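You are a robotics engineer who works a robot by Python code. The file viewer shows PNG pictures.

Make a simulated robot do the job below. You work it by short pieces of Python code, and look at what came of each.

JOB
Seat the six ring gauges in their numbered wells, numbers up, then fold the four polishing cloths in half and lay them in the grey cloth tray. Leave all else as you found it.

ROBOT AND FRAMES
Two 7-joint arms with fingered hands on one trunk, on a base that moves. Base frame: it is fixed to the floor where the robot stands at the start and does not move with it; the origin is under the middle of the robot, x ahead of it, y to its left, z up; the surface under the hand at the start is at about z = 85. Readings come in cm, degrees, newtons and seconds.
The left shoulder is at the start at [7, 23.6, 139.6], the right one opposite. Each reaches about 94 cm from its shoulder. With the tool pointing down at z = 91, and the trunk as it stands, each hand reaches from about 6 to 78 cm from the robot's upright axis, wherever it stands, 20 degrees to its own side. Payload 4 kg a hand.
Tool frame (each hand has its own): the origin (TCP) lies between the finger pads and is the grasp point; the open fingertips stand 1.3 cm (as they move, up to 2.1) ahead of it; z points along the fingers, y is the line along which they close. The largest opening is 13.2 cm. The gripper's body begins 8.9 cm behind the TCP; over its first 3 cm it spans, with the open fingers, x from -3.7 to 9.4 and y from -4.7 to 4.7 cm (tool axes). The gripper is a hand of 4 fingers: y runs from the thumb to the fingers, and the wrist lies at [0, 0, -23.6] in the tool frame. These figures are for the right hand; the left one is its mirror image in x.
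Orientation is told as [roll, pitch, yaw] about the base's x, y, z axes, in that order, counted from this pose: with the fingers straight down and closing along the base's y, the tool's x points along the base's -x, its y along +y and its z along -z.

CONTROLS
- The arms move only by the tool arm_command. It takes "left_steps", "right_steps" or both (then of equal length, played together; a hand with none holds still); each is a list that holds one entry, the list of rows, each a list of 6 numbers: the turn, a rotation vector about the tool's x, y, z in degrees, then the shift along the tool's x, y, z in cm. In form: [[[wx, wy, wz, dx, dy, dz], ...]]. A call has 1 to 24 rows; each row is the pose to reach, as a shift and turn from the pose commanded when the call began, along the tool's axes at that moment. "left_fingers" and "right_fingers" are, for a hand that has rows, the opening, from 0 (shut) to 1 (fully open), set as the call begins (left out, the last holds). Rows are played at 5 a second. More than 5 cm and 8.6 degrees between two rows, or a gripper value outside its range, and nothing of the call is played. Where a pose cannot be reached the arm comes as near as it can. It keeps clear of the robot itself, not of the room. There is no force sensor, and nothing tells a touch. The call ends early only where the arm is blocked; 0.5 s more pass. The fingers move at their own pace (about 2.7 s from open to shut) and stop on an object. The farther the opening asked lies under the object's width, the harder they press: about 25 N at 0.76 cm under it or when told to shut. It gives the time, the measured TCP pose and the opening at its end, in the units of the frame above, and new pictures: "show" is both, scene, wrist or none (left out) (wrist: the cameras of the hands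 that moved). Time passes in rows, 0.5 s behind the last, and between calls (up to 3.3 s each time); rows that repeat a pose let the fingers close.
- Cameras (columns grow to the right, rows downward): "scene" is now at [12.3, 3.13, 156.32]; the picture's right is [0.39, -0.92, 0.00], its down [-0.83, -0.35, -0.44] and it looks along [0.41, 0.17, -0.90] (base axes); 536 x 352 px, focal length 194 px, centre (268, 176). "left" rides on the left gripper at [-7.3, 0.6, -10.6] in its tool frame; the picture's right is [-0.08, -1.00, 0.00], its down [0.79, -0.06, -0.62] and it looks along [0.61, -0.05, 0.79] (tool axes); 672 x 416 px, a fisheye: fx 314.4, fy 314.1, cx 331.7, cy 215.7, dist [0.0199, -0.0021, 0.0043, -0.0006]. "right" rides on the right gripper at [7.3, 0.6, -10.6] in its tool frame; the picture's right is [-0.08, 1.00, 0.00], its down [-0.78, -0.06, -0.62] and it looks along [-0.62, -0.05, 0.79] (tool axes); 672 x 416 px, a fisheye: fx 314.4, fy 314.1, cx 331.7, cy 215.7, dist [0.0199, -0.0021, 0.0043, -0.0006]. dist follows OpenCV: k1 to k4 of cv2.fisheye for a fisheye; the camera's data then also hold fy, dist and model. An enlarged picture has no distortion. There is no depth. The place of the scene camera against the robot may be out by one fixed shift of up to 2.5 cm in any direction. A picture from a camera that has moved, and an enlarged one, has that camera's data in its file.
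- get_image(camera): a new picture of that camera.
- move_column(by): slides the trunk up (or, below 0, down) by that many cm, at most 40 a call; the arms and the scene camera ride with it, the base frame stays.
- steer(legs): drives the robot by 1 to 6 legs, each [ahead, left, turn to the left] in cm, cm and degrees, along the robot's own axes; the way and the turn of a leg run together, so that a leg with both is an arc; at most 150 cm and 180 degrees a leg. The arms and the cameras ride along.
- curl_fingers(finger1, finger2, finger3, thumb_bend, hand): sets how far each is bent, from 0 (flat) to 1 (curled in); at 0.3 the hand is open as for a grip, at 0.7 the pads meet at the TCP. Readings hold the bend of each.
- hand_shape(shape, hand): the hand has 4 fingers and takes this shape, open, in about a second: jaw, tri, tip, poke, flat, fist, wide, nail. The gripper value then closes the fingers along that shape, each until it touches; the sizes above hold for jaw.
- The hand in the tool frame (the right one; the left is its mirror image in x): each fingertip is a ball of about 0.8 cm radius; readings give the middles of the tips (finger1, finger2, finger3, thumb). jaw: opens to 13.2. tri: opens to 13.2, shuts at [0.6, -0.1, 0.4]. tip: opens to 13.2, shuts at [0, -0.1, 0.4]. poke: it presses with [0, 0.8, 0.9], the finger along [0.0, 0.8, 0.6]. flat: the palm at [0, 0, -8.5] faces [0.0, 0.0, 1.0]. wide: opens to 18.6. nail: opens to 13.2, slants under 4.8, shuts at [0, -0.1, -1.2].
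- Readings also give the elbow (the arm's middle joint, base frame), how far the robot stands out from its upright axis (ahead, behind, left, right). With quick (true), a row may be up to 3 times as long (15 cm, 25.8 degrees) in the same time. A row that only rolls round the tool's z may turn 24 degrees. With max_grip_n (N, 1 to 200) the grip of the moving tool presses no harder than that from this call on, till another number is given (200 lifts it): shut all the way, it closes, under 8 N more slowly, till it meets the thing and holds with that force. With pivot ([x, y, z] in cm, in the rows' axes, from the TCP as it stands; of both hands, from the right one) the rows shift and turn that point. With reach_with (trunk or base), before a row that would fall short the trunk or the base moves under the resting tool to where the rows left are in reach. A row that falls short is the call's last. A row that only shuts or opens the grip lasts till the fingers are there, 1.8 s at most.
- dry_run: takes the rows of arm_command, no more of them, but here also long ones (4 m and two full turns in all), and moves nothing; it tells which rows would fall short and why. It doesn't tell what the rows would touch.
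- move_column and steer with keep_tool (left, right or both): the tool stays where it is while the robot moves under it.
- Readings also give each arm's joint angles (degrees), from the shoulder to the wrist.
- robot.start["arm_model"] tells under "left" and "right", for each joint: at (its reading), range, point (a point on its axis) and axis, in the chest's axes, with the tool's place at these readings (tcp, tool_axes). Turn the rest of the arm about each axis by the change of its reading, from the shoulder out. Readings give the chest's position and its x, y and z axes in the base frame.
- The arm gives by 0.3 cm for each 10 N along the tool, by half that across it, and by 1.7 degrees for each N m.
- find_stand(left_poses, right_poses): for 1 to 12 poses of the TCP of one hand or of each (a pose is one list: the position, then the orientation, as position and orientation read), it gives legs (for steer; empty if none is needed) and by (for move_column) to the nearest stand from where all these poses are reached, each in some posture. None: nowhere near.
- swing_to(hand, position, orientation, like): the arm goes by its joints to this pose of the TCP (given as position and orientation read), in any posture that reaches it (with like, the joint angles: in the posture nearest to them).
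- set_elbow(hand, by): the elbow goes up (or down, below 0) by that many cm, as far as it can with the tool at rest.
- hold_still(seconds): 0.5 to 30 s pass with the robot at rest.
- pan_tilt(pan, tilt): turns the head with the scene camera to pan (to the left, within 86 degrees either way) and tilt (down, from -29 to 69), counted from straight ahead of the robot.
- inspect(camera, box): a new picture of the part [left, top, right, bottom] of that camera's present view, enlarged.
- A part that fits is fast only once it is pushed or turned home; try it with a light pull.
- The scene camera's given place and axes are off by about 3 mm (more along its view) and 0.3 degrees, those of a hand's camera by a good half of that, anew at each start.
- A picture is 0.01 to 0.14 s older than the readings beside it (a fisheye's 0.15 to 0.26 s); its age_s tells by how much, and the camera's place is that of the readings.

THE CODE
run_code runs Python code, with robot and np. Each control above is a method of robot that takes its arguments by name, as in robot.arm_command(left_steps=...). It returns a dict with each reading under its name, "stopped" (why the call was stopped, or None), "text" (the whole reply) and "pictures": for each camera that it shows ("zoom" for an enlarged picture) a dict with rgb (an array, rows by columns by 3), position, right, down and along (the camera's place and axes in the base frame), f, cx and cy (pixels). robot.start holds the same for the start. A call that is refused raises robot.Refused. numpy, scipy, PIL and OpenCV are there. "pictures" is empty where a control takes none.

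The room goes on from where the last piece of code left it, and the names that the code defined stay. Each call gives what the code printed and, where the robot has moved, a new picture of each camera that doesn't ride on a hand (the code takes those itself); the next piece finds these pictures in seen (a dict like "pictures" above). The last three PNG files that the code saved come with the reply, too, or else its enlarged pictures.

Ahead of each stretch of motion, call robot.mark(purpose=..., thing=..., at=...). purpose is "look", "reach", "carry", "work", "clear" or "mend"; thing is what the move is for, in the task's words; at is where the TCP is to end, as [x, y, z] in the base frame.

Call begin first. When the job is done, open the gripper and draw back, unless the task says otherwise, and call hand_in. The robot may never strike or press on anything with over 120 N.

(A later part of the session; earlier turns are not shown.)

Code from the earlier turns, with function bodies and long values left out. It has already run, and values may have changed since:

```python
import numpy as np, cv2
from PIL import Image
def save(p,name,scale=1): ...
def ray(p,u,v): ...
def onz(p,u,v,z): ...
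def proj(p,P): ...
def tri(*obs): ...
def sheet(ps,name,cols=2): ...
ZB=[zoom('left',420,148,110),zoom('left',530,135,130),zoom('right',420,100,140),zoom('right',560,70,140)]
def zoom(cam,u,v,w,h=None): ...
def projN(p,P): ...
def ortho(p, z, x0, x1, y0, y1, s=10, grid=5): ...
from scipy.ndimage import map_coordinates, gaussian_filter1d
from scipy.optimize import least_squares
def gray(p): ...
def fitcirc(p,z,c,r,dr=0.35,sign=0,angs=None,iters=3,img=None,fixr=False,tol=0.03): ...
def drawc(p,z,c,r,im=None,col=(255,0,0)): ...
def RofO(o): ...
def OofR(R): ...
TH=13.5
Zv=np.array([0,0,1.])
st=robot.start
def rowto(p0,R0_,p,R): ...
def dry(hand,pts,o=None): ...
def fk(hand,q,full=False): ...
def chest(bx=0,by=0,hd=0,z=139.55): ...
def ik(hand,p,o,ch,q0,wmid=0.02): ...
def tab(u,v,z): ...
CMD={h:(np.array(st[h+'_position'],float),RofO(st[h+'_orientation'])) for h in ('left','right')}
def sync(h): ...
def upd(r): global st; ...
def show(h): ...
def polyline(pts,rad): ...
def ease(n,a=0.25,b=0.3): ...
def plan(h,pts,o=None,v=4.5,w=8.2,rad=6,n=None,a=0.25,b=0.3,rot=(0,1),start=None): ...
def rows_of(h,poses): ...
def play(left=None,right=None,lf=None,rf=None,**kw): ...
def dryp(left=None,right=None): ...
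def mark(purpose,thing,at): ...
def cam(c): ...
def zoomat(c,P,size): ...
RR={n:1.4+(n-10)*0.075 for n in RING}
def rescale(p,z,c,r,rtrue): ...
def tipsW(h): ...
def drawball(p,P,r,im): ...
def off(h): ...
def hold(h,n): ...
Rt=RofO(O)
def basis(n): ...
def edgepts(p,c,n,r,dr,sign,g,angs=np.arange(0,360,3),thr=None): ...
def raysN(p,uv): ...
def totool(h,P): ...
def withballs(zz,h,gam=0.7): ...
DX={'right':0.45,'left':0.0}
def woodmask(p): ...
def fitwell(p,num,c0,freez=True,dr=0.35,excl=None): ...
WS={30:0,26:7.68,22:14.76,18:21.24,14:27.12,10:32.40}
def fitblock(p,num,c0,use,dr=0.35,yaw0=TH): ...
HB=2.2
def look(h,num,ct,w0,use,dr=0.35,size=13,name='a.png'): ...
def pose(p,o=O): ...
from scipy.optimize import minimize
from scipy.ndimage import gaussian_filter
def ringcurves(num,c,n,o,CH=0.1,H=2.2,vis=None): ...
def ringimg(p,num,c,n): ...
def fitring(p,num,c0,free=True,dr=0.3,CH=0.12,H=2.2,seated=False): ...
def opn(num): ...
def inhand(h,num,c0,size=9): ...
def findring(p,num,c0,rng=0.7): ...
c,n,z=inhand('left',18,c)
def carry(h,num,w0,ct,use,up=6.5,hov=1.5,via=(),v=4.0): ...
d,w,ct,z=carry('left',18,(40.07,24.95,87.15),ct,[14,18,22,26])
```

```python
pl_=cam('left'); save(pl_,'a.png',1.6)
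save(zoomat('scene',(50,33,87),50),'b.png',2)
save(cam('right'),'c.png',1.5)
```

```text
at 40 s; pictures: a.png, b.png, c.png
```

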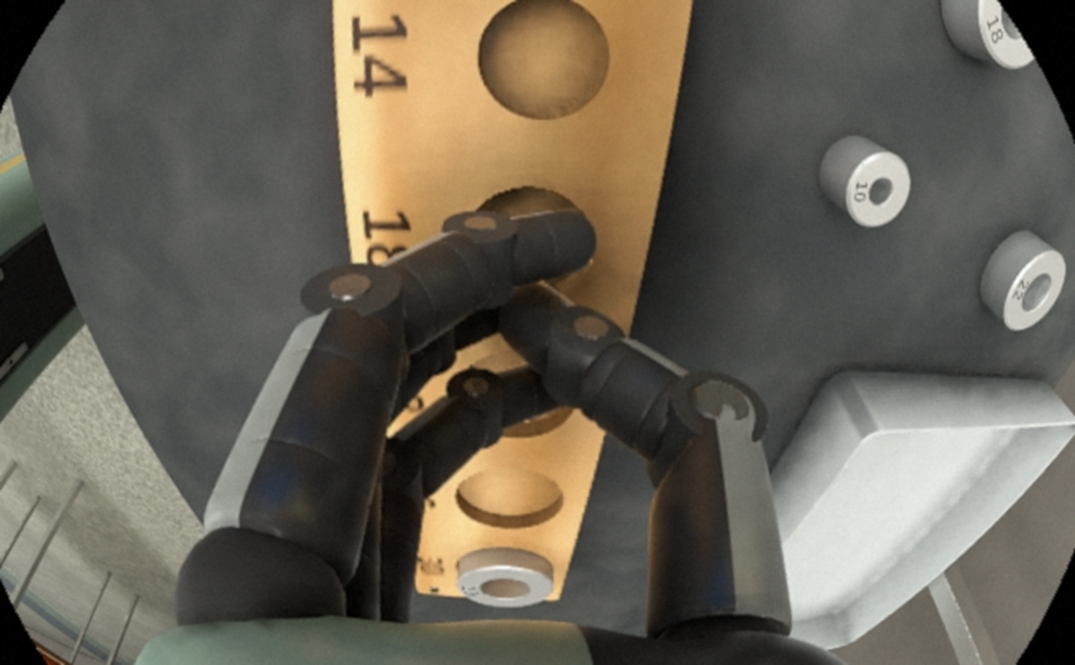

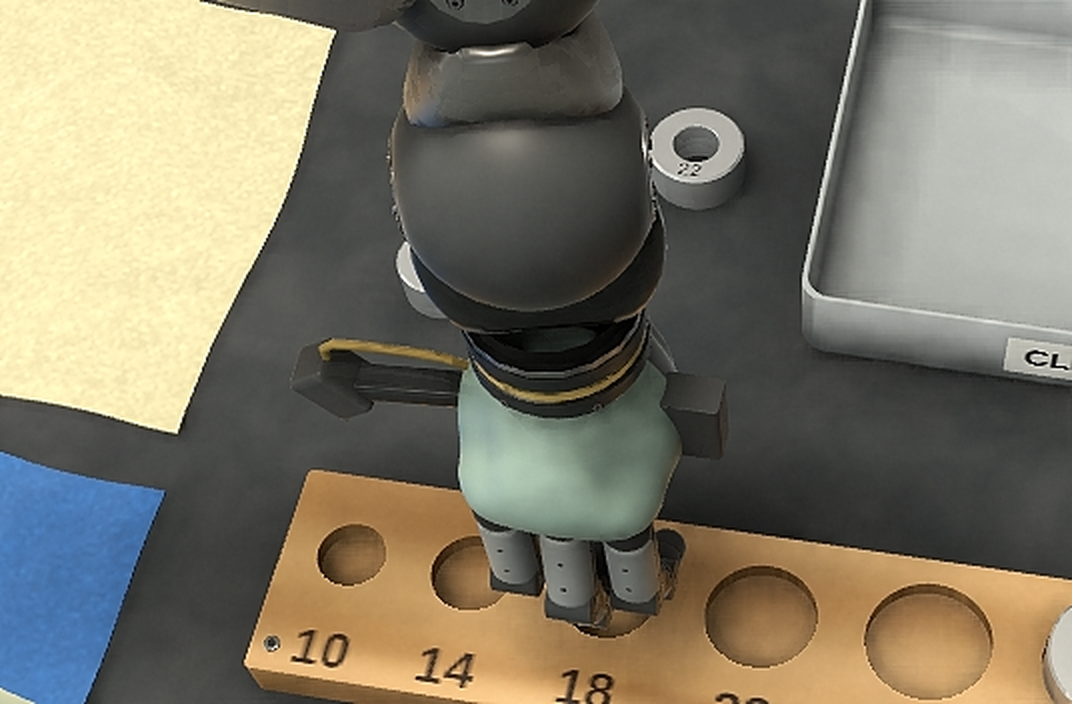

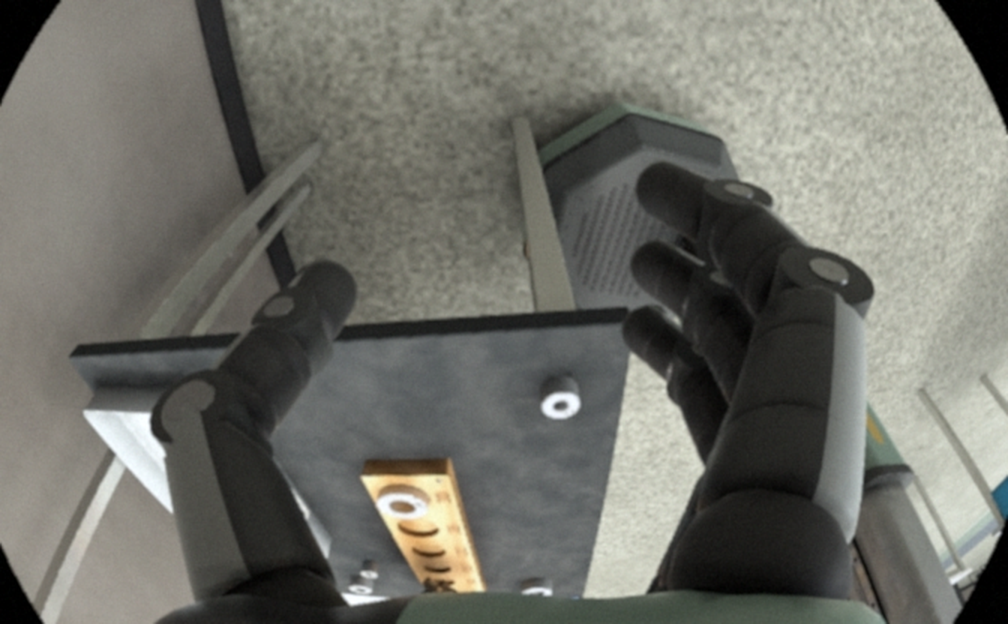

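```python
W18=w.copy()
zz=zoomat('left',(52.5,39.8,86.5),7); c=findring(zz,18,np.array([52.4,39.8,87.1]),rng=1.5); c,n,q=fitring(zz,18,c); print(c,q)
i0=ringimg(zz,18,c,n)
hv=np.r_[c[:2],91.5]+0.15*Rt[:,1]
if q>0.22:
    mark('mend','ring gauge 18',np.r_[hv[:2],86.5])
    p0=CMD['left'][0]; t=hv+off('left')
    r=play(left=plan('left',[p0+[0,0,3.5],t+[0,0,3],t],v=4,rad=4),lf=opn(18)); show('left')
    c,n,z=inhand('left',18,np.r_[c[:2],87.15])
    sheet([i0,ringimg(z,18,c,n)],'a.png')
else: sheet([i0],'a.png')
```

```text
[52.41962766 39.8738663  86.93062873] 0.34
left pos [52.3, 39.87, 91.44] ori [0.2, 0.2, 103.5] w 5.78 q [78.8, 55.6, -104.0, 84.0, -66.1, -3.8, -48.2]
   tips [[-2.28, 3.66, 0.55], [-0.05, 3.74, 0.43], [2.28, 3.74, 0.53], [0.02, -3.88, 0.39]] bend [0.52, 0.52, 0.53, 0.52] | cmd [52.35 39.89 91.47] [  0.    0.  103.5]
ring 18 [52.6  39.75 87.08] tilt [-0.   0.1] 0.365 tool [ 0.17 -0.28  4.35]
at 42 s; pictures: scene, a.png
```

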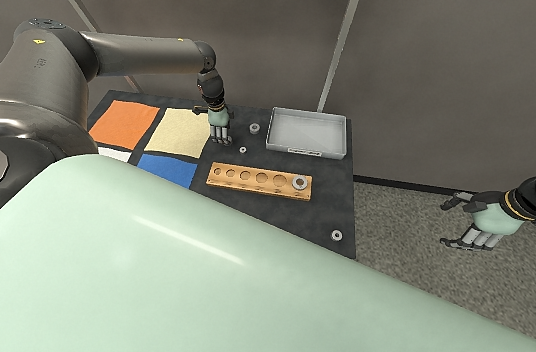

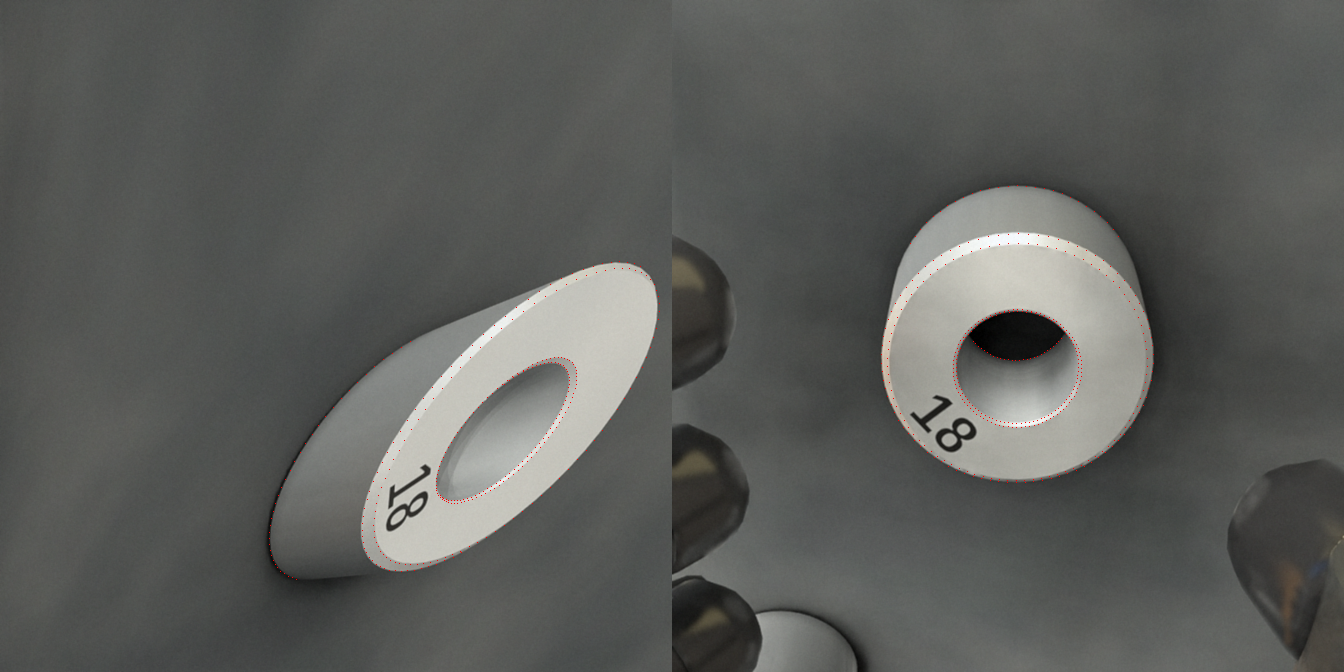

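```python
def gap(h):
    T=np.array(st[h+'_fingertips']); return T[1,1]-T[3,1]
DX['left']=0.08
tgt=np.array([52.62,39.79,87.12])+0.15*Rt[:,1]-DX['left']*Rt[:,0]+[0,0,-0.52]
t=tgt+off('left')
r=play(left=plan('left',[t+[0,0,2],t],v=2.0,rad=2)); show('left')
c,n,z=inhand('left',18,c)
t0=st['time']
r=play(left=hold('left',12),lf=0,max_grip_n=25); show('left'); print(st['time']-t0,'compression',2*RR[18]+1.6-gap('left'))
c,n,z=inhand('left',18,c)
Image.fromarray(ringimg(z,18,c,n)).save('a.png')
```

```text
left pos [52.44, 39.82, 86.67] ori [0.1, 0.1, 103.6] w 5.78 q [75.3, 52.3, -107.3, 78.6, -59.7, -3.2, -49.6]
   tips [[-2.28, 3.66, 0.55], [-0.05, 3.74, 0.43], [2.28, 3.74, 0.53], [0.02, -3.88, 0.39]] bend [0.52, 0.52, 0.53, 0.52] | cmd [52.51 39.85 86.63] [  0.    0.  103.5]
ring 18 [52.62 39.82 87.17] tilt [-0.   0.1] 0.34 tool [ 0.04 -0.18 -0.5 ]
left pos [52.48, 39.85, 86.65] ori [0.1, 0.2, 103.6] w 2.62 q [75.2, 52.3, -107.3, 78.5, -59.7, -3.2, -49.7]
   tips [[-2.3, 1.29, 0.5], [0.03, 2.37, 0.48], [2.32, 0.35, 0.51], [0.07, -2.69, 0.31]] bend [0.67, 0.6, 0.72, 0.58] | cmd [52.51 39.85 86.63] [  0.    0.  103.5]
3.6999999999999957 compression 0.5399999999999991
ring 18 [52.44 39.87 87.18] tilt [-1.3  0.2] 0.344 tool [-0.03  0.04 -0.53]
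at 47 s; pictures: scene, a.png
```

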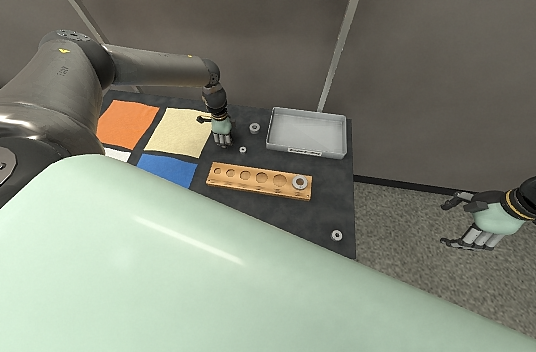

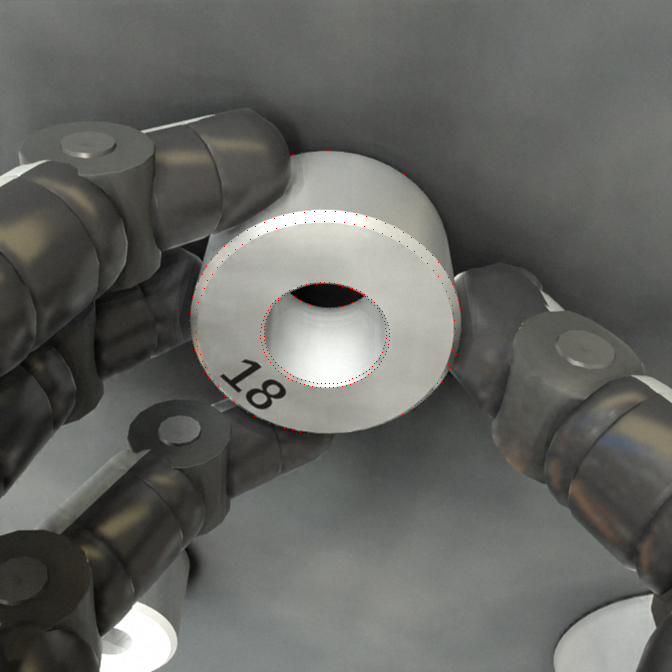

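```python
ct=totool('left',c)
seat=W18-Rt@ct+[0,0,HB]
mark('carry','ring gauge 18',seat+[0,0,-0.4])
r=play(left=plan('left',[CMD['left'][0]+[0,0,2.6]],v=1.0,a=0.4,b=0)); show('left')
c,n,z=inhand('left',18,np.array(st['left_position'])+Rt@ct)
if gap('left')>4.5 and c[2]>89:
    ct=totool('left',c)
    d,w,ct,z=carry('left',18,W18,ct,[14,18,22,26],up=4,v=3.5)
```

```text
left pos [52.49, 39.85, 89.25] ori [0.0, 0.2, 103.6] w 2.57 q [77.7, 54.1, -106.2, 81.8, -62.9, -3.4, -48.6]
   tips [[-2.3, 1.29, 0.5], [0.03, 2.37, 0.48], [2.36, 0.31, 0.31], [0.07, -2.69, 0.31]] bend [0.67, 0.6, 0.72, 0.59] | cmd [52.51 39.85 89.23] [  0.    0.  103.5]
ring 18 [52.42 39.86 89.75] tilt [-1.7  0.5] 0.309 tool [-0.02  0.06 -0.5 ]
left pos [39.83, 24.87, 90.25] ori [0.3, 0.0, 103.6] w 2.48 q [73.9, 52.2, -105.2, 114.8, -68.1, -20.3, -16.5]
   tips [[-2.3, 1.29, 0.5], [0.03, 2.37, 0.48], [2.33, 0.32, 0.49], [0.07, -2.69, 0.31]] bend [0.67, 0.6, 0.72, 0.59] | cmd [39.92 24.89 90.27] [  0.    0.  103.5]
ring [39.74 24.86 90.77] tilt [-1.4 -0.9] 0.283 tool [-0.01  0.1  -0.52] | well [39.85 24.86 87.06 13.96] {14: 180, 18: 52, 22: 83, 26: 105} | bottom->well [ 0.06 -0.04 -1.51]
at 50 s; pictures: scene, a.png
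```

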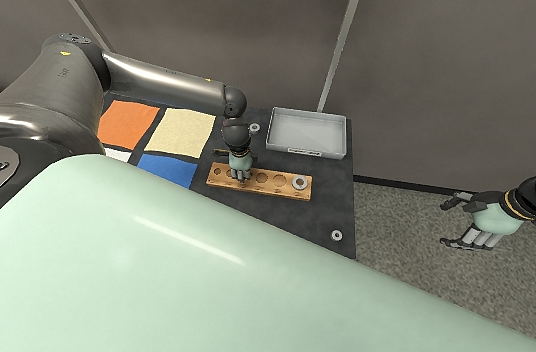

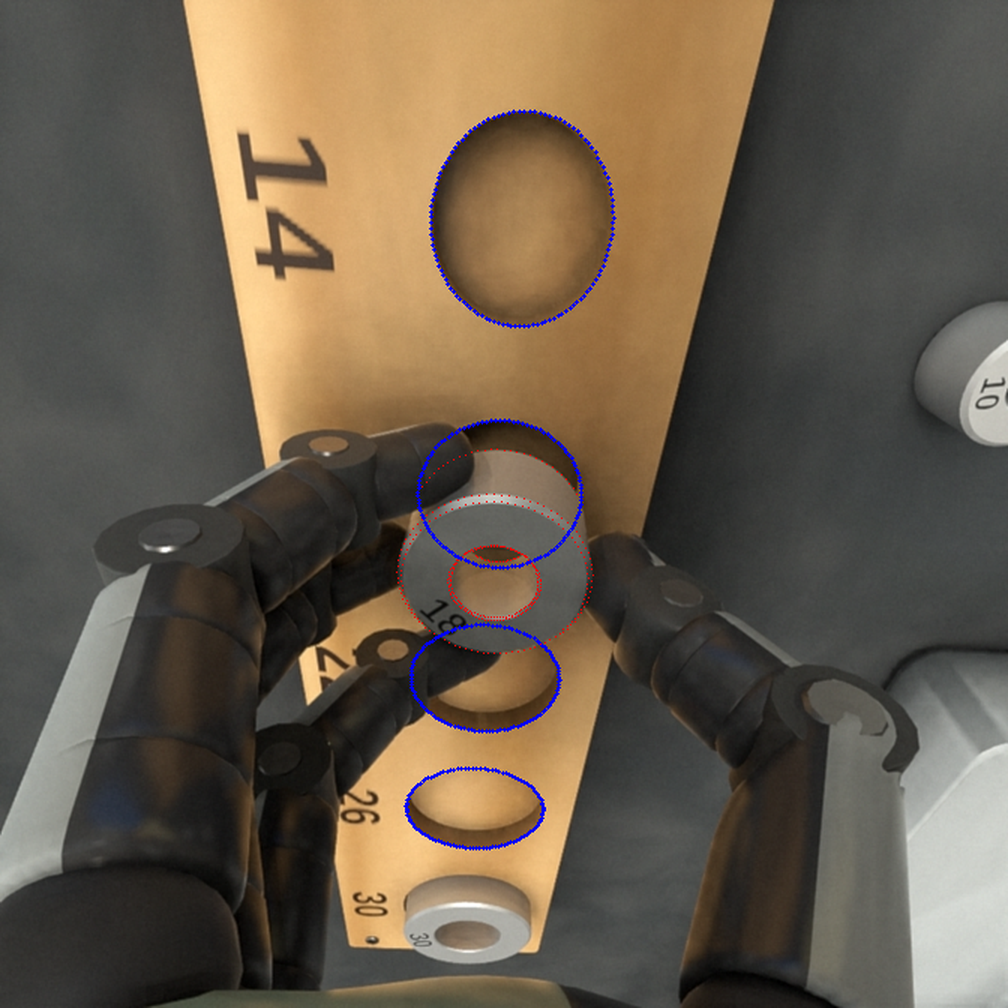

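```python
def insert(h,num,d,w,ct,use,extra=0.12):
    depth=min(0.8,HB+ct[2]-1.3)   # how far it goes in before the fingertips meet the block
    p0=CMD[h][0]; t=p0+[d[0],d[1],d[2]-depth-extra]
    pl=plan(h,[p0+[d[0],d[1],d[2]*0.55],t],v=0.7,rad=0.3,a=0.1,b=0.5)
    z0=st[h+'_position'][2]
    r=play(**{h:pl}); show(h); print('asked',round(t[2]-p0[2],2),'went',round(st[h+'_position'][2]-z0,2))
    return look(h,num,ct,w,use,dr=0.3,size=15)
d,w,ct,z=insert('left',18,d,w,ct,[14,22,26])
```

```text
left pos [39.9, 24.83, 88.65] ori [0.4, 0.0, 103.5] w 2.51 q [72.0, 51.3, -105.6, 112.1, -66.1, -20.9, -18.6]
   tips [[-2.33, 1.29, 0.4], [0.03, 2.37, 0.48], [2.33, 0.32, 0.49], [0.07, -2.69, 0.31]] bend [0.67, 0.6, 0.72, 0.59] | cmd [39.98 24.85 88.26] [  0.    0.  103.5]
asked -2.01 went -1.6
ring [39.83 24.83 89.21] tilt [-0.9 -1.7] 0.324 tool [-0.02  0.07 -0.56] | well [39.93 24.89 87.18 13.96] {14: 180, 22: 93, 26: 97} | bottom->well [ 0.06 -0.01  0.17]
at 52 s; pictures: scene, a.png
```

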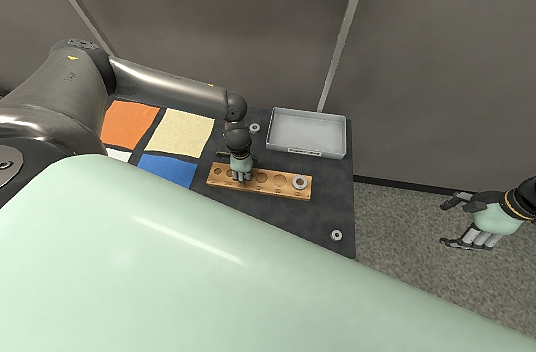

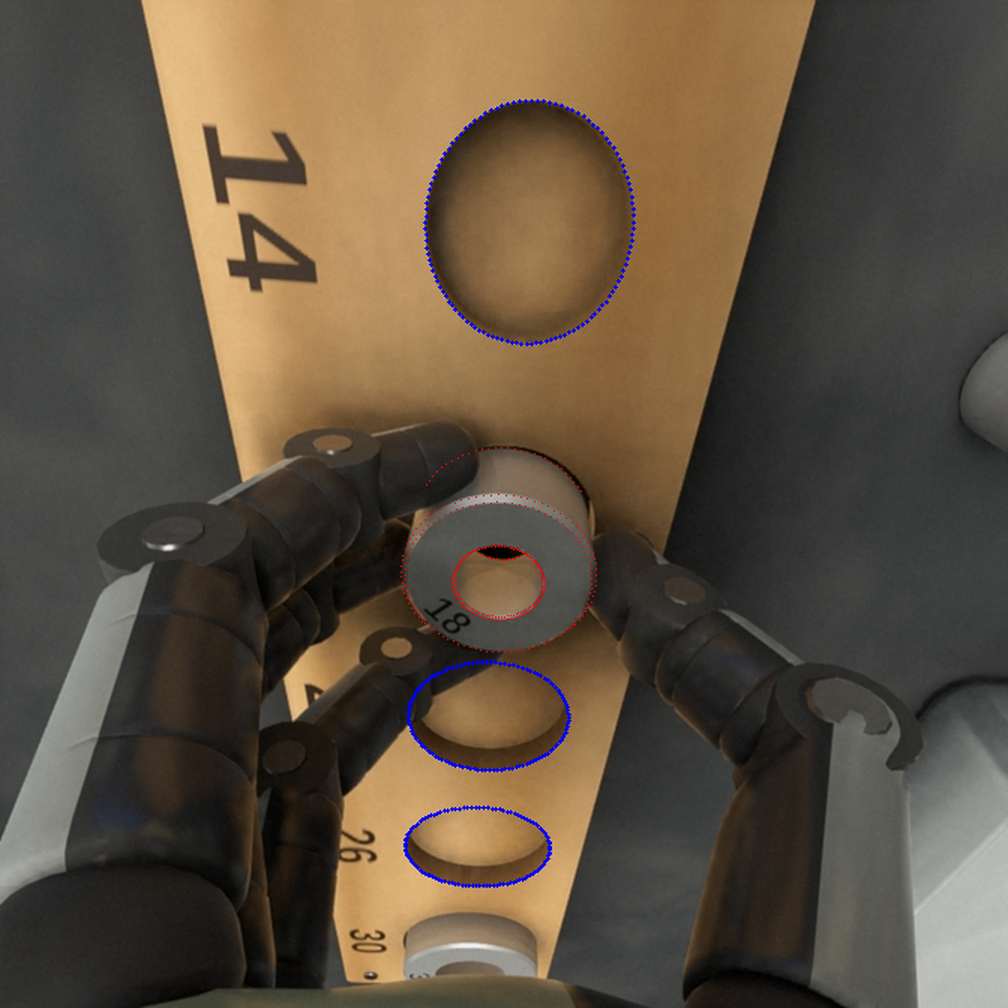

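```python
def release(h,num,w,ct,use):
    press=st[h+'_position'][2]-CMD[h][0][2]
    t=CMD[h][0]+[0,0,max(0,press-0.03)]
    mark('clear','ring gauge %d'%num,t)
    r=play(**{h:plan(h,[t],n=1)*4,h[0]+'f':opn(num)}); show(h)
    z=zoomat(h,np.array(st[h+'_position']),15)
    x,cnt,cs=fitblock(z,num,w,use,0.3) if use else (np.r_[w,TH],{},{})
    best=None
    for hh in (1.4,2.0):
        c,n,q=fitring(z,num,findring(z,num,x[:3]+[0,0,hh],0.3),seated=True)
        if best is None or q>best[2]: best=(c,n,q)
    c,n,q=best
    print('ring top over block',np.round(c-x[:3],2),'tilt',np.round(np.degrees(n[:2]),1),q,cnt)
    Image.fromarray(ringimg(z,num,c,n)).resize((1008,1008),Image.LANCZOS).save('a.png')
    return x[:3],c
w,c=release('left',18,w,ct,[14,22,26])
```

```text
left pos [39.95, 24.81, 88.69] ori [0.2, 0.0, 103.6] w 6.05 q [72.1, 51.4, -105.5, 112.5, -66.2, -21.2, -18.3]
   tips [[-2.34, 3.61, 0.51], [0.01, 4.26, 0.49], [2.25, 2.73, 0.43], [-0.01, -4.31, 0.27]] bend [0.53, 0.49, 0.59, 0.5] | cmd [39.98 24.85 88.62] [  0.    0.  103.5]
ring top over block [0.08 0.03 1.35] tilt [ 0.3 -0.3] 0.341 {14: 180, 22: 141, 26: 106}
at 53 s; pictures: scene, a.png
```

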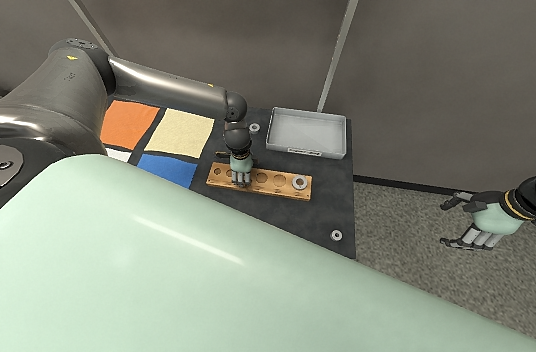

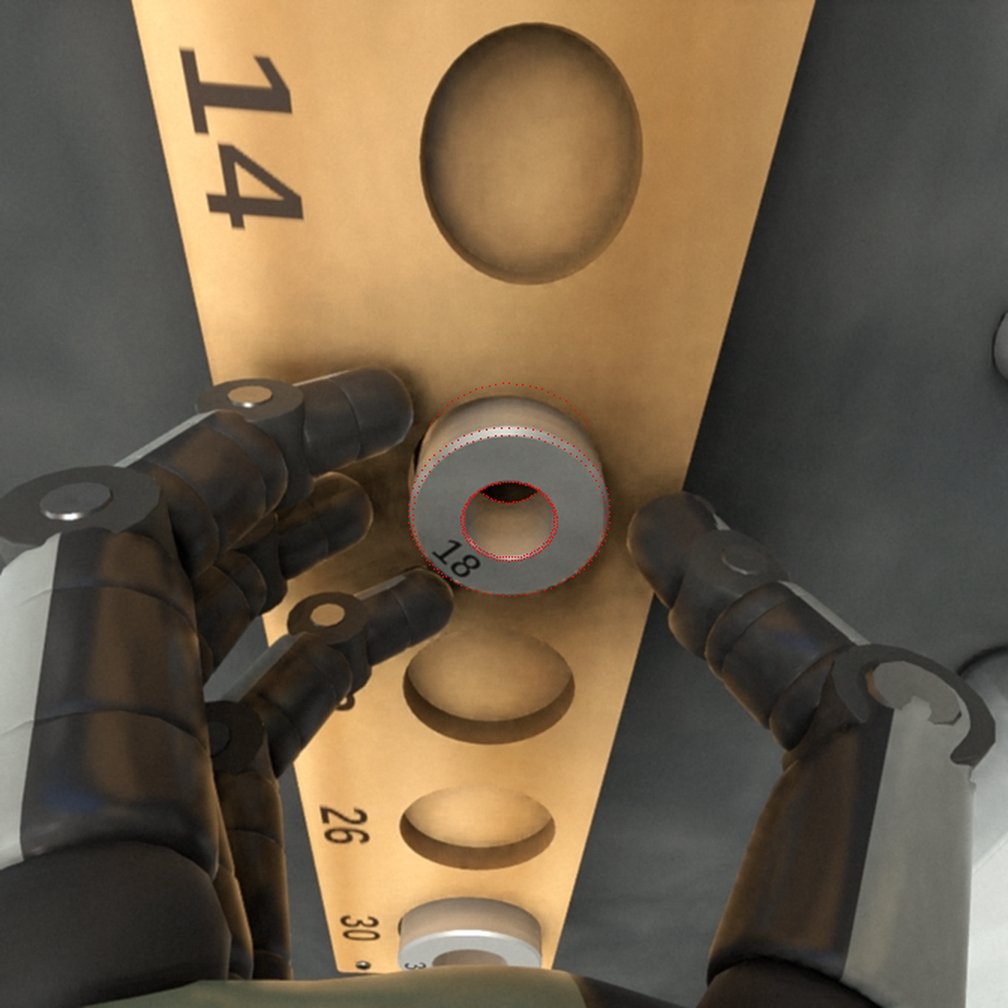

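```python
W18=w.copy(); DX['left']=0.2; DZ={'left':0.18,'right':0.0}
def approach(h,num,c0,up=5.5,hov=4.2,via=(),v=4.2):
    c0=np.array(c0,float); goff=0.12*Rt[:,1]-DX[h]*Rt[:,0]+[0,0,-0.45+DZ[h]]
    mark('reach','ring gauge %d'%num,c0+goff)
    t=c0+goff+[0,0,hov]+off(h); p0=CMD[h][0]
    zt=max(p0[2]+up,t[2]+2.5)
    pts=[np.r_[p0[:2],zt]]+[np.array(x,float) for x in via]+[np.r_[t[:2],zt],t]
    r=play(**{h:plan(h,pts,v=v,rad=4,b=0.35),h[0]+'f':opn(num)}); show(h)
    if r['stopped']: return None
    c,n,z=inhand(h,num,c0); i0=ringimg(z,num,c,n)
    if np.linalg.norm(c-c0)>1.0 or np.abs(n[:2]).max()>0.04:
        sheet([i0],'a.png'); print('check!'); return None
    t=c+goff+off(h)
    r=play(**{h:plan(h,[t+[0,0,2],t],v=2.0,rad=2)}); show(h)
    c,n,z=inhand(h,num,c); sheet([i0,ringimg(z,num,c,n)],'a.png')
    return c
c=approach('left',10,(50.55,31.25,87.15))
```

```text
left pos [50.33, 31.52, 90.99] ori [0.2, 0.1, 103.5] w 4.72 q [79.1, 50.7, -105.6, 93.5, -66.3, -8.2, -34.5]
   tips [[-2.28, 3.04, 0.53], [0.08, 3.11, 0.46], [2.25, 3.12, 0.52], [-0.06, -3.27, 0.24]] bend [0.56, 0.56, 0.56, 0.55] | cmd [50.42 31.46 91.01] [  0.    0.  103.5]
ring 10 [50.52 31.23 87.12] tilt [-0.   0.2] 0.286 tool [ 0.32 -0.13  3.87]
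left pos [50.44, 31.35, 86.84] ori [0.2, 0.1, 103.6] w 4.72 q [74.7, 48.2, -106.5, 88.5, -61.6, -9.3, -37.0]
   tips [[-2.28, 3.04, 0.53], [0.08, 3.11, 0.46], [2.25, 3.12, 0.52], [-0.06, -3.27, 0.24]] bend [0.56, 0.56, 0.56, 0.55] | cmd [50.45 31.33 86.87] [  0.    0.  103.5]
ring 10 [50.55 31.18 86.85] tilt [0.1 0.4] 0.273 tool [ 0.19 -0.07 -0.01]
at 55 s; pictures: scene, a.png
```

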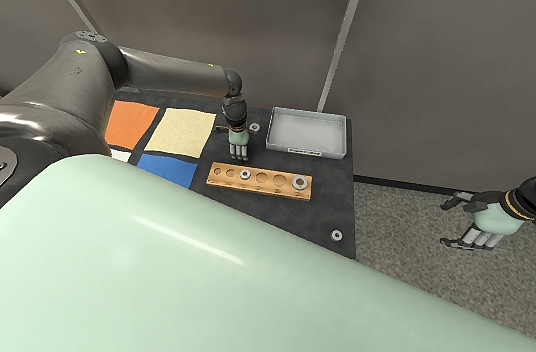

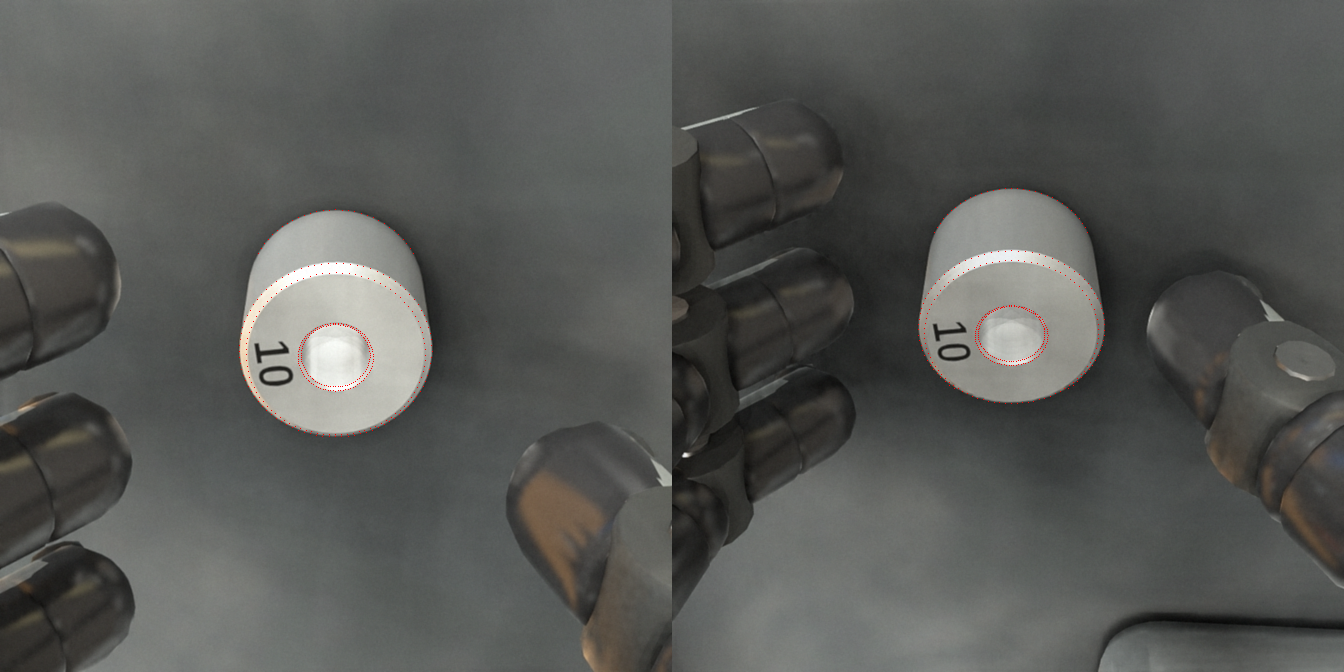

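```python
def grip(h,num,c,n_=12):
    ct=totool(h,c); want=np.array([DX[h],-0.12,-0.45+DZ[h]]); e=ct-want
    e=np.where(np.abs(e)>[0.15,0.25,0.08],e,0)
    t=CMD[h][0]+Rt@e; t0=st['time']
    r=play(**{h:plan(h,[t],n=1)*n_,h[0]+'f':0},max_grip_n=25); show(h); comp=2*RR[num]+1.6-gap(h); print('t',round(st['time']-t0,1),'compression',round(comp,2))
    c,n,z=inhand(h,num,c); Image.fromarray(ringimg(z,num,c,n)).save('a.png')
    return c,comp
c,comp=grip('left',10,c,13)
```

```text
left pos [50.41, 31.36, 86.66] ori [0.1, 0.1, 103.6] w 1.54 q [74.5, 48.1, -106.5, 88.3, -61.4, -9.4, -37.1]
   tips [[-2.26, -0.41, 0.08], [0.04, 2.26, 0.44], [2.31, -0.14, 0.16], [0.02, -1.78, 0.08]] bend [0.75, 0.62, 0.74, 0.63] | cmd [50.45 31.33 86.61] [  0.    0.  103.5]
t 3.0 compression 0.36
ring 10 [50.4  31.17 87.16] tilt [-1.   0.3] 0.253 tool [ 0.19  0.05 -0.5 ]
at 58 s; pictures: scene, a.png
```

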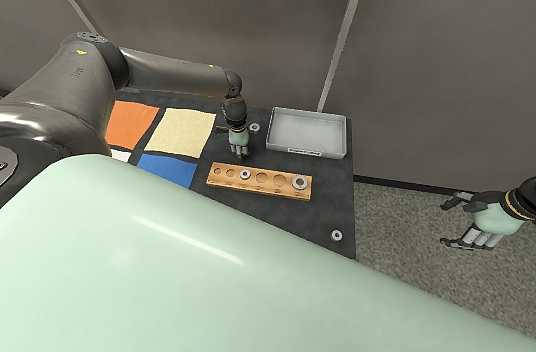

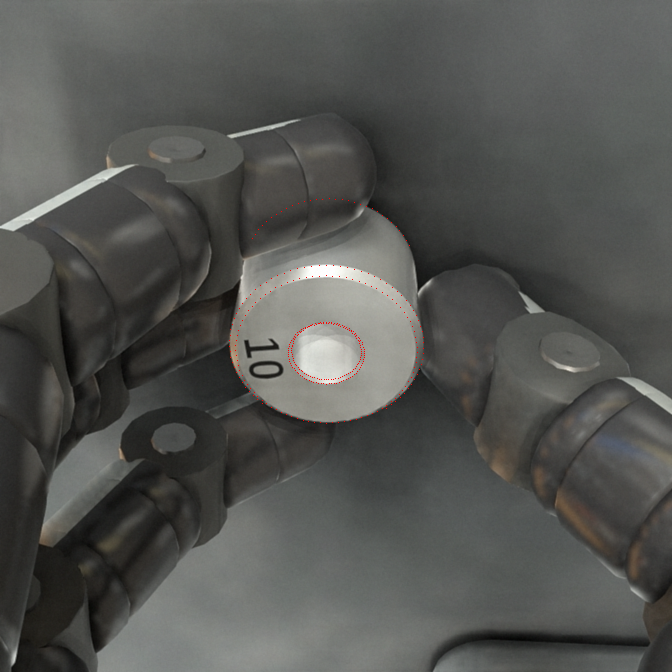

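```python
VB=np.array([-np.sin(np.radians(13.9)),np.cos(np.radians(13.9)),0])
def wellL(num): return W18+VB*(WS[num]-WS[18])
def liftcarry(h,num,c,w0,use,**kw):
    ct=totool(h,c); seat=np.array(w0)-Rt@ct+[0,0,HB]
    mark('carry','ring gauge %d'%num,seat+[0,0,-0.4])
    r=play(**{h:plan(h,[CMD[h][0]+[0,0,2.4]],v=1.0,a=0.6,b=0)}); show(h)
    c2,n,z=inhand(h,num,np.array(st[h+'_position'])+Rt@ct)
    if gap(h)>2*RR[num]+0.6 and c2[2]>c[2]+1.8:
        return carry(h,num,w0,totool(h,c2),use,**kw)
    Image.fromarray(ringimg(z,num,c2,n)).save('a.png'); print('NOT HELD'); return None,None,None,z
d,w,ct,z=liftcarry('left',10,c,wellL(10),[10,14],up=4,v=3.5)
```

```text
left pos [50.34, 31.32, 89.05] ori [0.1, 0.1, 103.6] w 1.16 q [76.7, 49.6, -105.4, 91.4, -64.4, -9.2, -35.5]
   tips [[-2.26, -1.02, -0.14], [0.02, 2.38, 0.56], [2.26, -0.83, -0.06], [0.03, -1.55, 0.15]] bend [0.78, 0.6, 0.77, 0.64] | cmd [50.45 31.33 89.01] [  0.    0.  103.5]
ring 10 [49.64 31.18 89.8 ] tilt [-2.2  1.7] 0.177 tool [-0.03  0.71 -0.75]
left pos [37.99, 35.92, 90.14] ori [0.1, 0.1, 103.6] w 0.95 q [75.7, 69.2, -108.7, 114.5, -62.1, -17.4, -34.6]
   tips [[-2.28, -1.14, -0.09], [-0.01, 2.29, 0.61], [2.39, -0.96, -0.16], [-0.07, -1.58, 0.21]] bend [0.79, 0.61, 0.78, 0.65] | cmd [38.04 35.91 90.11] [  0.    0.  103.5]
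ring [37.42 35.46 90.38] tilt [-2.8  0.4] 0.219 tool [ 0.32  0.67 -0.24] | well [37.62 37.54 89.12  8.78] {10: 4, 14: 39} | bottom->well [0.1  2.1  0.94]
at 62 s; pictures: scene, a.png
```

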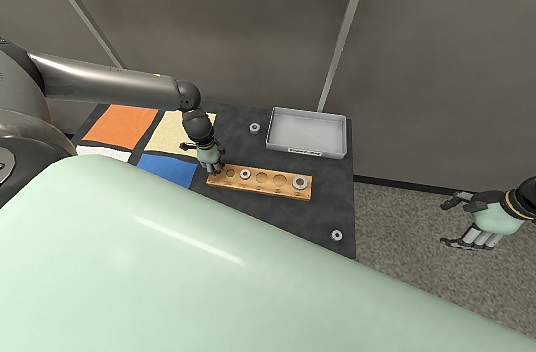

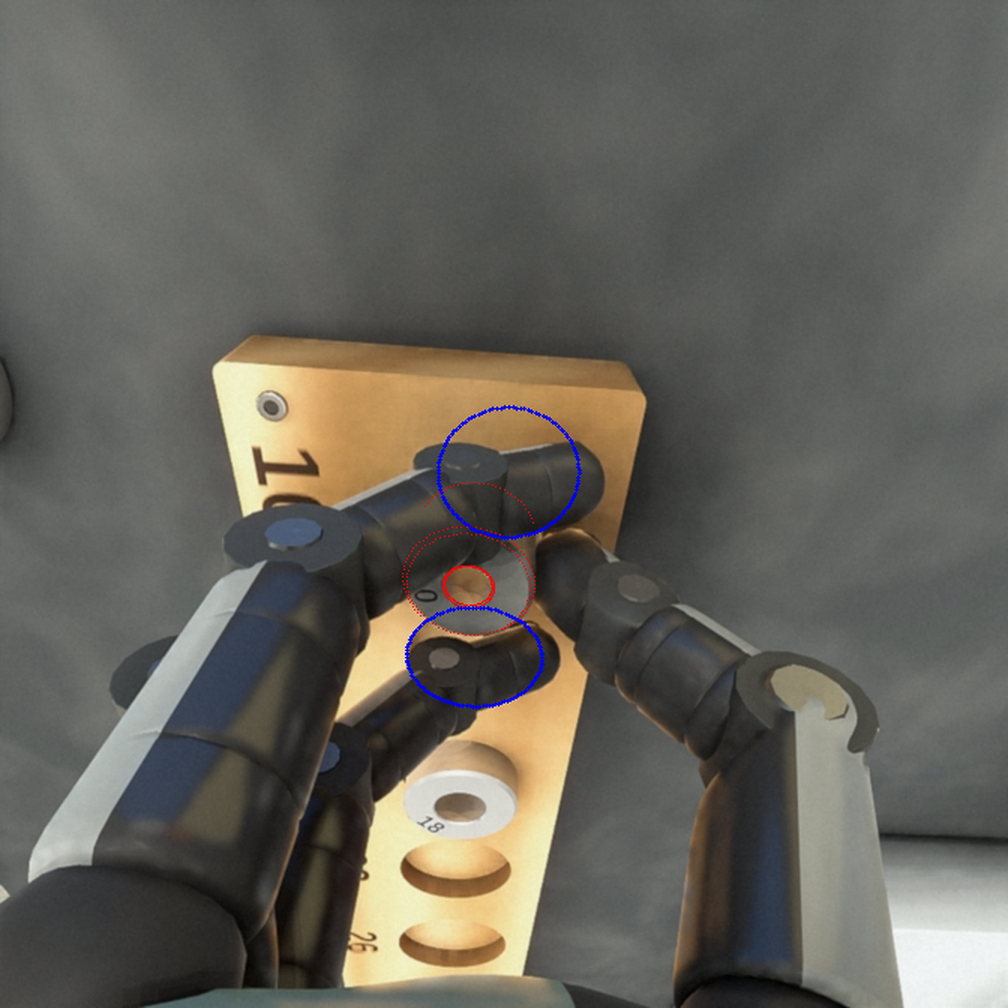

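```python
# block outline relative to well 10, from the clear first picture
p=ZB[0]; wb=np.array([37.232,35.989,87.55]); yb=np.radians(13.65); ub=np.array([np.cos(yb),np.sin(yb),0]); vb=np.array([-np.sin(yb),np.cos(yb),0])
def lineedge(p,A,B,nrm,dr=0.3,N=40,img=None,sign=-1):
    g=np.log(gray(p)+10)*100 if img is None else img
    s=np.arange(-dr,dr,0.004); base=A+np.outer(np.linspace(0,1,N),B-A); P=base[:,None,:]+s[None,:,None]*nrm
    u,v=projN(p,P); I=map_coordinates(g,[v,u],order=1,mode='nearest'); D=sign*gaussian_filter1d(I,3,axis=1,order=1,mode='nearest')
    k=D.argmax(1); return P[np.arange(N),k],np.c_[u[np.arange(N),k],v[np.arange(N),k]]
for uv in [(90,225),(110,540),(300,184),(300,522),(141,508)]:
    P=onz(p,*uv,87.55)-wb; print(uv,round(P@ub,2),round(P@vb,2))
e,_=lineedge(p,wb+ub*3.9+vb*2,wb+ub*3.9-vb*8,ub,0.4); print('far',np.round(((e-wb)@ub)[::6],3))
e,_=lineedge(p,wb-ub*6.3+vb*1.5,wb-ub*6.3-vb*8,-ub,0.4); print('near',np.round(((e-wb)@ub)[::6],3))
e,_=lineedge(p,wb+ub*3+vb*3,wb-ub*5.5+vb*3,vb,0.4); print('end',np.round(((e-wb)@vb)[::6],3))
z10=zoomat('left',np.array(st['left_position'])+Rt@[0.2,0.6,-0.4],6.5)
Image.fromarray((255*(z10['rgb']/255.)**0.7).astype(np.uint8)).resize((1008,1008),Image.LANCZOS).save('a.png')
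```

```text
(90, 225) 3.58 2.91
(110, 540) -5.51 2.95
(300, 184) 3.76 -2.13
(300, 522) -5.79 -2.24
(141, 508) -4.62 2.05
far [3.784 3.784 3.784 3.776 3.784 3.784 3.78 ]
near [-5.924 -6.48  -6.156 -6.08  -6.64  -6.664 -6.04 ]
end [2.988 2.984 2.976 2.984 2.98  3.168 2.972]
at 62 s; pictures: a.png
```

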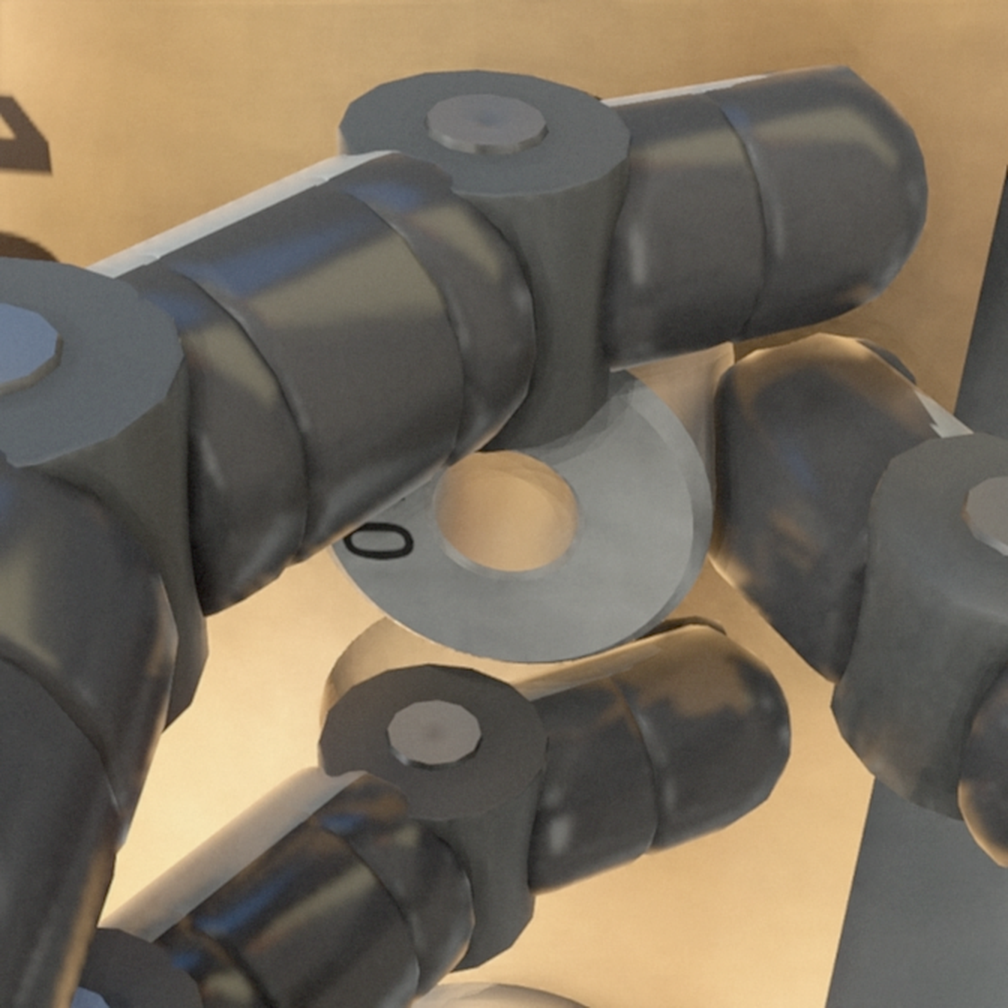

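```python
def fitring_m(p,num,c0,poly,free=True,tiltpen=0.003):
    g=np.log(gray(p)+25); o=np.array(p['position']); c0=np.array(c0,float)
    M=np.zeros(g.shape,np.uint8); cv2.fillPoly(M,[np.array(poly,np.int32)],1)
    G={s:(gaussian_filter(g,s,order=(0,1))*s,gaussian_filter(g,s,order=(1,0))*s) for s in (4,2.5,1.4)}
    vd=(c0-o)/np.linalg.norm(c0-o); e1=np.cross(vd,[0,0,1.]);e1/=np.linalg.norm(e1);e2=np.cross(vd,e1)
    nn=lambda x:np.array([x[3]*0.5,x[4]*0.5,1])/np.linalg.norm([x[3]*0.5,x[4]*0.5,1]); cc=lambda x:c0+x[0]*e1+x[1]*e2+x[2]*4*vd
    _,_,vis=ringcurves(num,c0,Zv,o,0.12)
    def curves(x):
        c,n=cc(x),nn(x); P,T,_=ringcurves(num,c,n,o,0.12,2.2,vis)
        w=o-c; w-=n*(w@n); D=np.linalg.norm(w); w/=D; s=np.cross(n,w); ca=RR[num]/D
        for sg in (1,-1):
            e=w*ca+sg*s*np.sqrt(1-ca*ca); L=c+RR[num]*e-np.outer(np.linspace(0.2,2.0,20),n); P=np.r_[P,L]; T=np.r_[T,np.tile(n,(20,1))]
        return P,T
    P,_=curves(np.zeros(5)); u,v=projN(p,P); m=map_coordinates(M,[v,u],order=0)>0
    def score(x,s):
        P,T=curves(x); P=P[m];T=T[m]; u,v=projN(p,P); u2,v2=projN(p,P+T*0.01); tx,ty=u2-u,v2-v; l=np.hypot(tx,ty)
        return -np.mean(np.sqrt(np.abs(map_coordinates(G[s][0],[v,u],order=1)*ty-map_coordinates(G[s][1],[v,u],order=1)*tx)/l+0.002))+tiltpen*(x[3]**2+x[4]**2)
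    out=[]; rng=np.random.default_rng(1)
    for k in range(14):
        x=rng.normal(size=5)*[0.04,0.04,0.06,0.1,0.1]
        for s in (4,2.5,1.4):
            R_=minimize(score,x,args=(s,),method='Nelder-Mead',options=dict(initial_simplex=x+np.r_[np.zeros((1,5)),np.eye(5)*0.02*s],xatol=1e-3,fatol=1e-5,maxfev=500)); x=R_.x
        out.append((R_.fun,x))
    out.sort(key=lambda a:a[0])
    for f,x in out[:5]: print(round(-f,4),np.round(cc(x),2),np.round(np.degrees(nn(x)[:2]),1))
    x=out[0][1]; im=np.ascontiguousarray((255*(p['rgb']/255.)**0.7).astype(np.uint8)); P,_=curves(x); u,v=projN(p,P)
    for a,b,k in zip(u,v,m): im[int(round(b)),int(round(a))]=(255,0,0) if k else (0,255,255)
    return cc(x),nn(x),im
k=672/1008
c0=onz(z10,508*k,513*k,90.55)
poly=np.array([(325,550),(440,490),(560,455),(615,385),(700,345),(745,340),(735,440),(730,560),(640,660),(540,680),(420,650),(340,590)])*k
c,n,im=fitring_m(z10,10,c0,poly); print('tool',totool('left',c))
Image.fromarray(im[170:500,190:520]).resize((990,990),Image.LANCZOS).save('a.png')
# block by outline
def fitoutline(p,w10,yaw0=13.9,segs=None):
    g=np.log(gray(p)+10)*100; o=np.array(p['position']); x=np.array([*w10,yaw0],float)
    fr=lambda x:(np.array([np.cos(np.radians(x[3])),np.sin(np.radians(x[3])),0]),np.array([-np.sin(np.radians(x[3])),np.cos(np.radians(x[3])),0]))
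    for dr in (0.5,0.2,0.1):
        u_,v_=fr(x); E=[]
        for (a0,b0,a1,b1,ax,val) in segs:
            nr=(u_ if ax=='u' else v_)*np.sign(val); _,e=lineedge(p,x[:3]+u_*a0+v_*b0,x[:3]+u_*a1+v_*b1,nr,dr,30,g); E.append((raysN(p,e),ax,val))
        def f(y):
            u_,v_=fr(y); res=[]
            for dd,ax,val in E:
                P=o+dd*((y[2]-o[2])/dd[:,2])[:,None]-y[:3]; res.append(P@(u_ if ax=='u' else v_)-val)
            return np.concatenate(res)
        x=least_squares(f,x,loss='cauchy',f_scale=0.02).x
    print('outline fit',np.round(x,3),[round(float(np.median(np.abs(r))),3) for r in np.split(f(x),len(segs))]); return x
e,_=lineedge(p,wb-ub*5.8+vb*1.5,wb-ub*5.8-vb*8,-ub,0.2); un=np.median((e-wb)@ub); print('near',un)
segs=[(3.78,2.4,3.78,-0.8,'u',3.78),(un,2.4,un,-1.0,'u',un),(3.2,2.98,-5.2,2.98,'v',2.98),(3.78,-9,3.78,-18,'u',3.78)]
x=fitoutline(z,wellL(10),segs=segs)
x2,cnt,cs=fitblock(z,10,x[:3],[22,26],0.3,13.9); print(x2,cnt)
print('screw',onz(z,272*k,405*k,x[2])-(x[:3]-4.62*ub+2.05*vb))
print('bottom->well',x[:3]-(c-n*HB),'predicted well',wellL(10))
```

```text
0.2189 [37.41 35.46 90.43] [-4.6 -1.2]
0.2189 [37.42 35.45 90.42] [-4.6 -0.8]
0.2189 [37.42 35.45 90.42] [-4.6 -0.8]
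0.2189 [37.42 35.45 90.42] [-4.6 -0.8]
0.2189 [37.42 35.45 90.42] [-4.6 -0.8]
tool [ 0.31684959  0.66997528 -0.29323805]
near -5.779999999999996
outline fit [37.291 35.773 87.238 14.119] [0.004, 0.005, 0.004, 0.013]
[37.24886885 35.78980497 87.30736041 14.07100188] {22: 69, 26: 64}
screw [0.02988409 0.00900191 0.        ]
bottom->well [-0.29932314  0.27312168 -1.00487718] predicted well [37.23381073 35.75392437 87.20268237]
at 62 s; pictures: a.png
```

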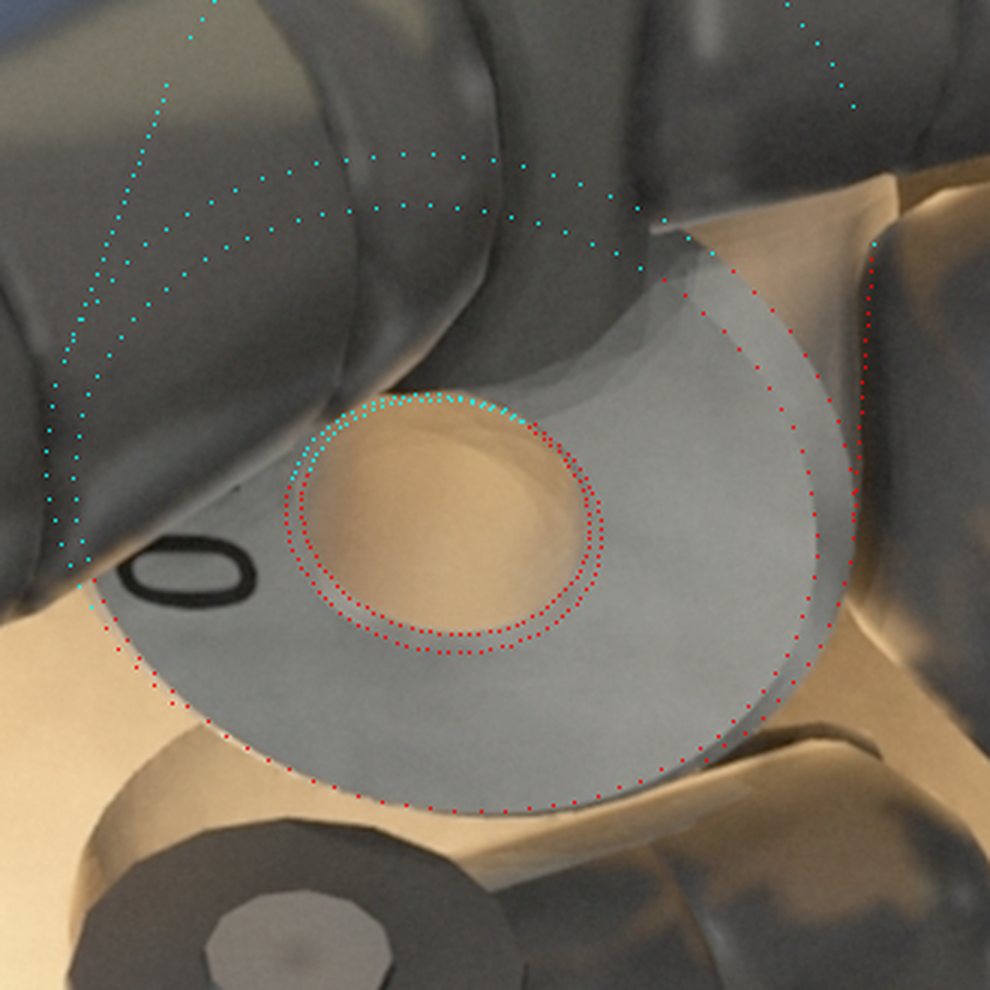

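```python
W10=x[:3].copy()
cv=lambda P:np.array(P)/3+[190,170]
poly=cv([(70,600),(280,460),(540,420),(660,240),(880,175),(930,175),(915,205),(865,225),(850,420),(885,480),(870,590),(760,720),(690,790),(560,835),(400,830),(230,765),(120,700)])
c1=c+np.array([-0.02,0,0])
c,n,im=fitring_m(z10,10,c1,poly,tiltpen=0.0); print('tool',totool('left',c))
Image.fromarray(im[170:500,190:520]).resize((990,990),Image.LANCZOS).save('a.png')
zr=zoomat('right',np.array(st['left_position']),12); save(zr,'b.png',1.4)
```

```text
0.218 [37.42 35.44 90.42] [-4.6 -0.7]
0.218 [37.42 35.44 90.42] [-4.6 -0.8]
0.218 [37.42 35.44 90.42] [-4.6 -0.8]
0.218 [37.42 35.44 90.42] [-4.6 -0.8]
0.218 [37.42 35.44 90.42] [-4.6 -0.7]
tool [ 0.33083953  0.66697417 -0.27423262]
at 62 s; pictures: a.png, b.png
```

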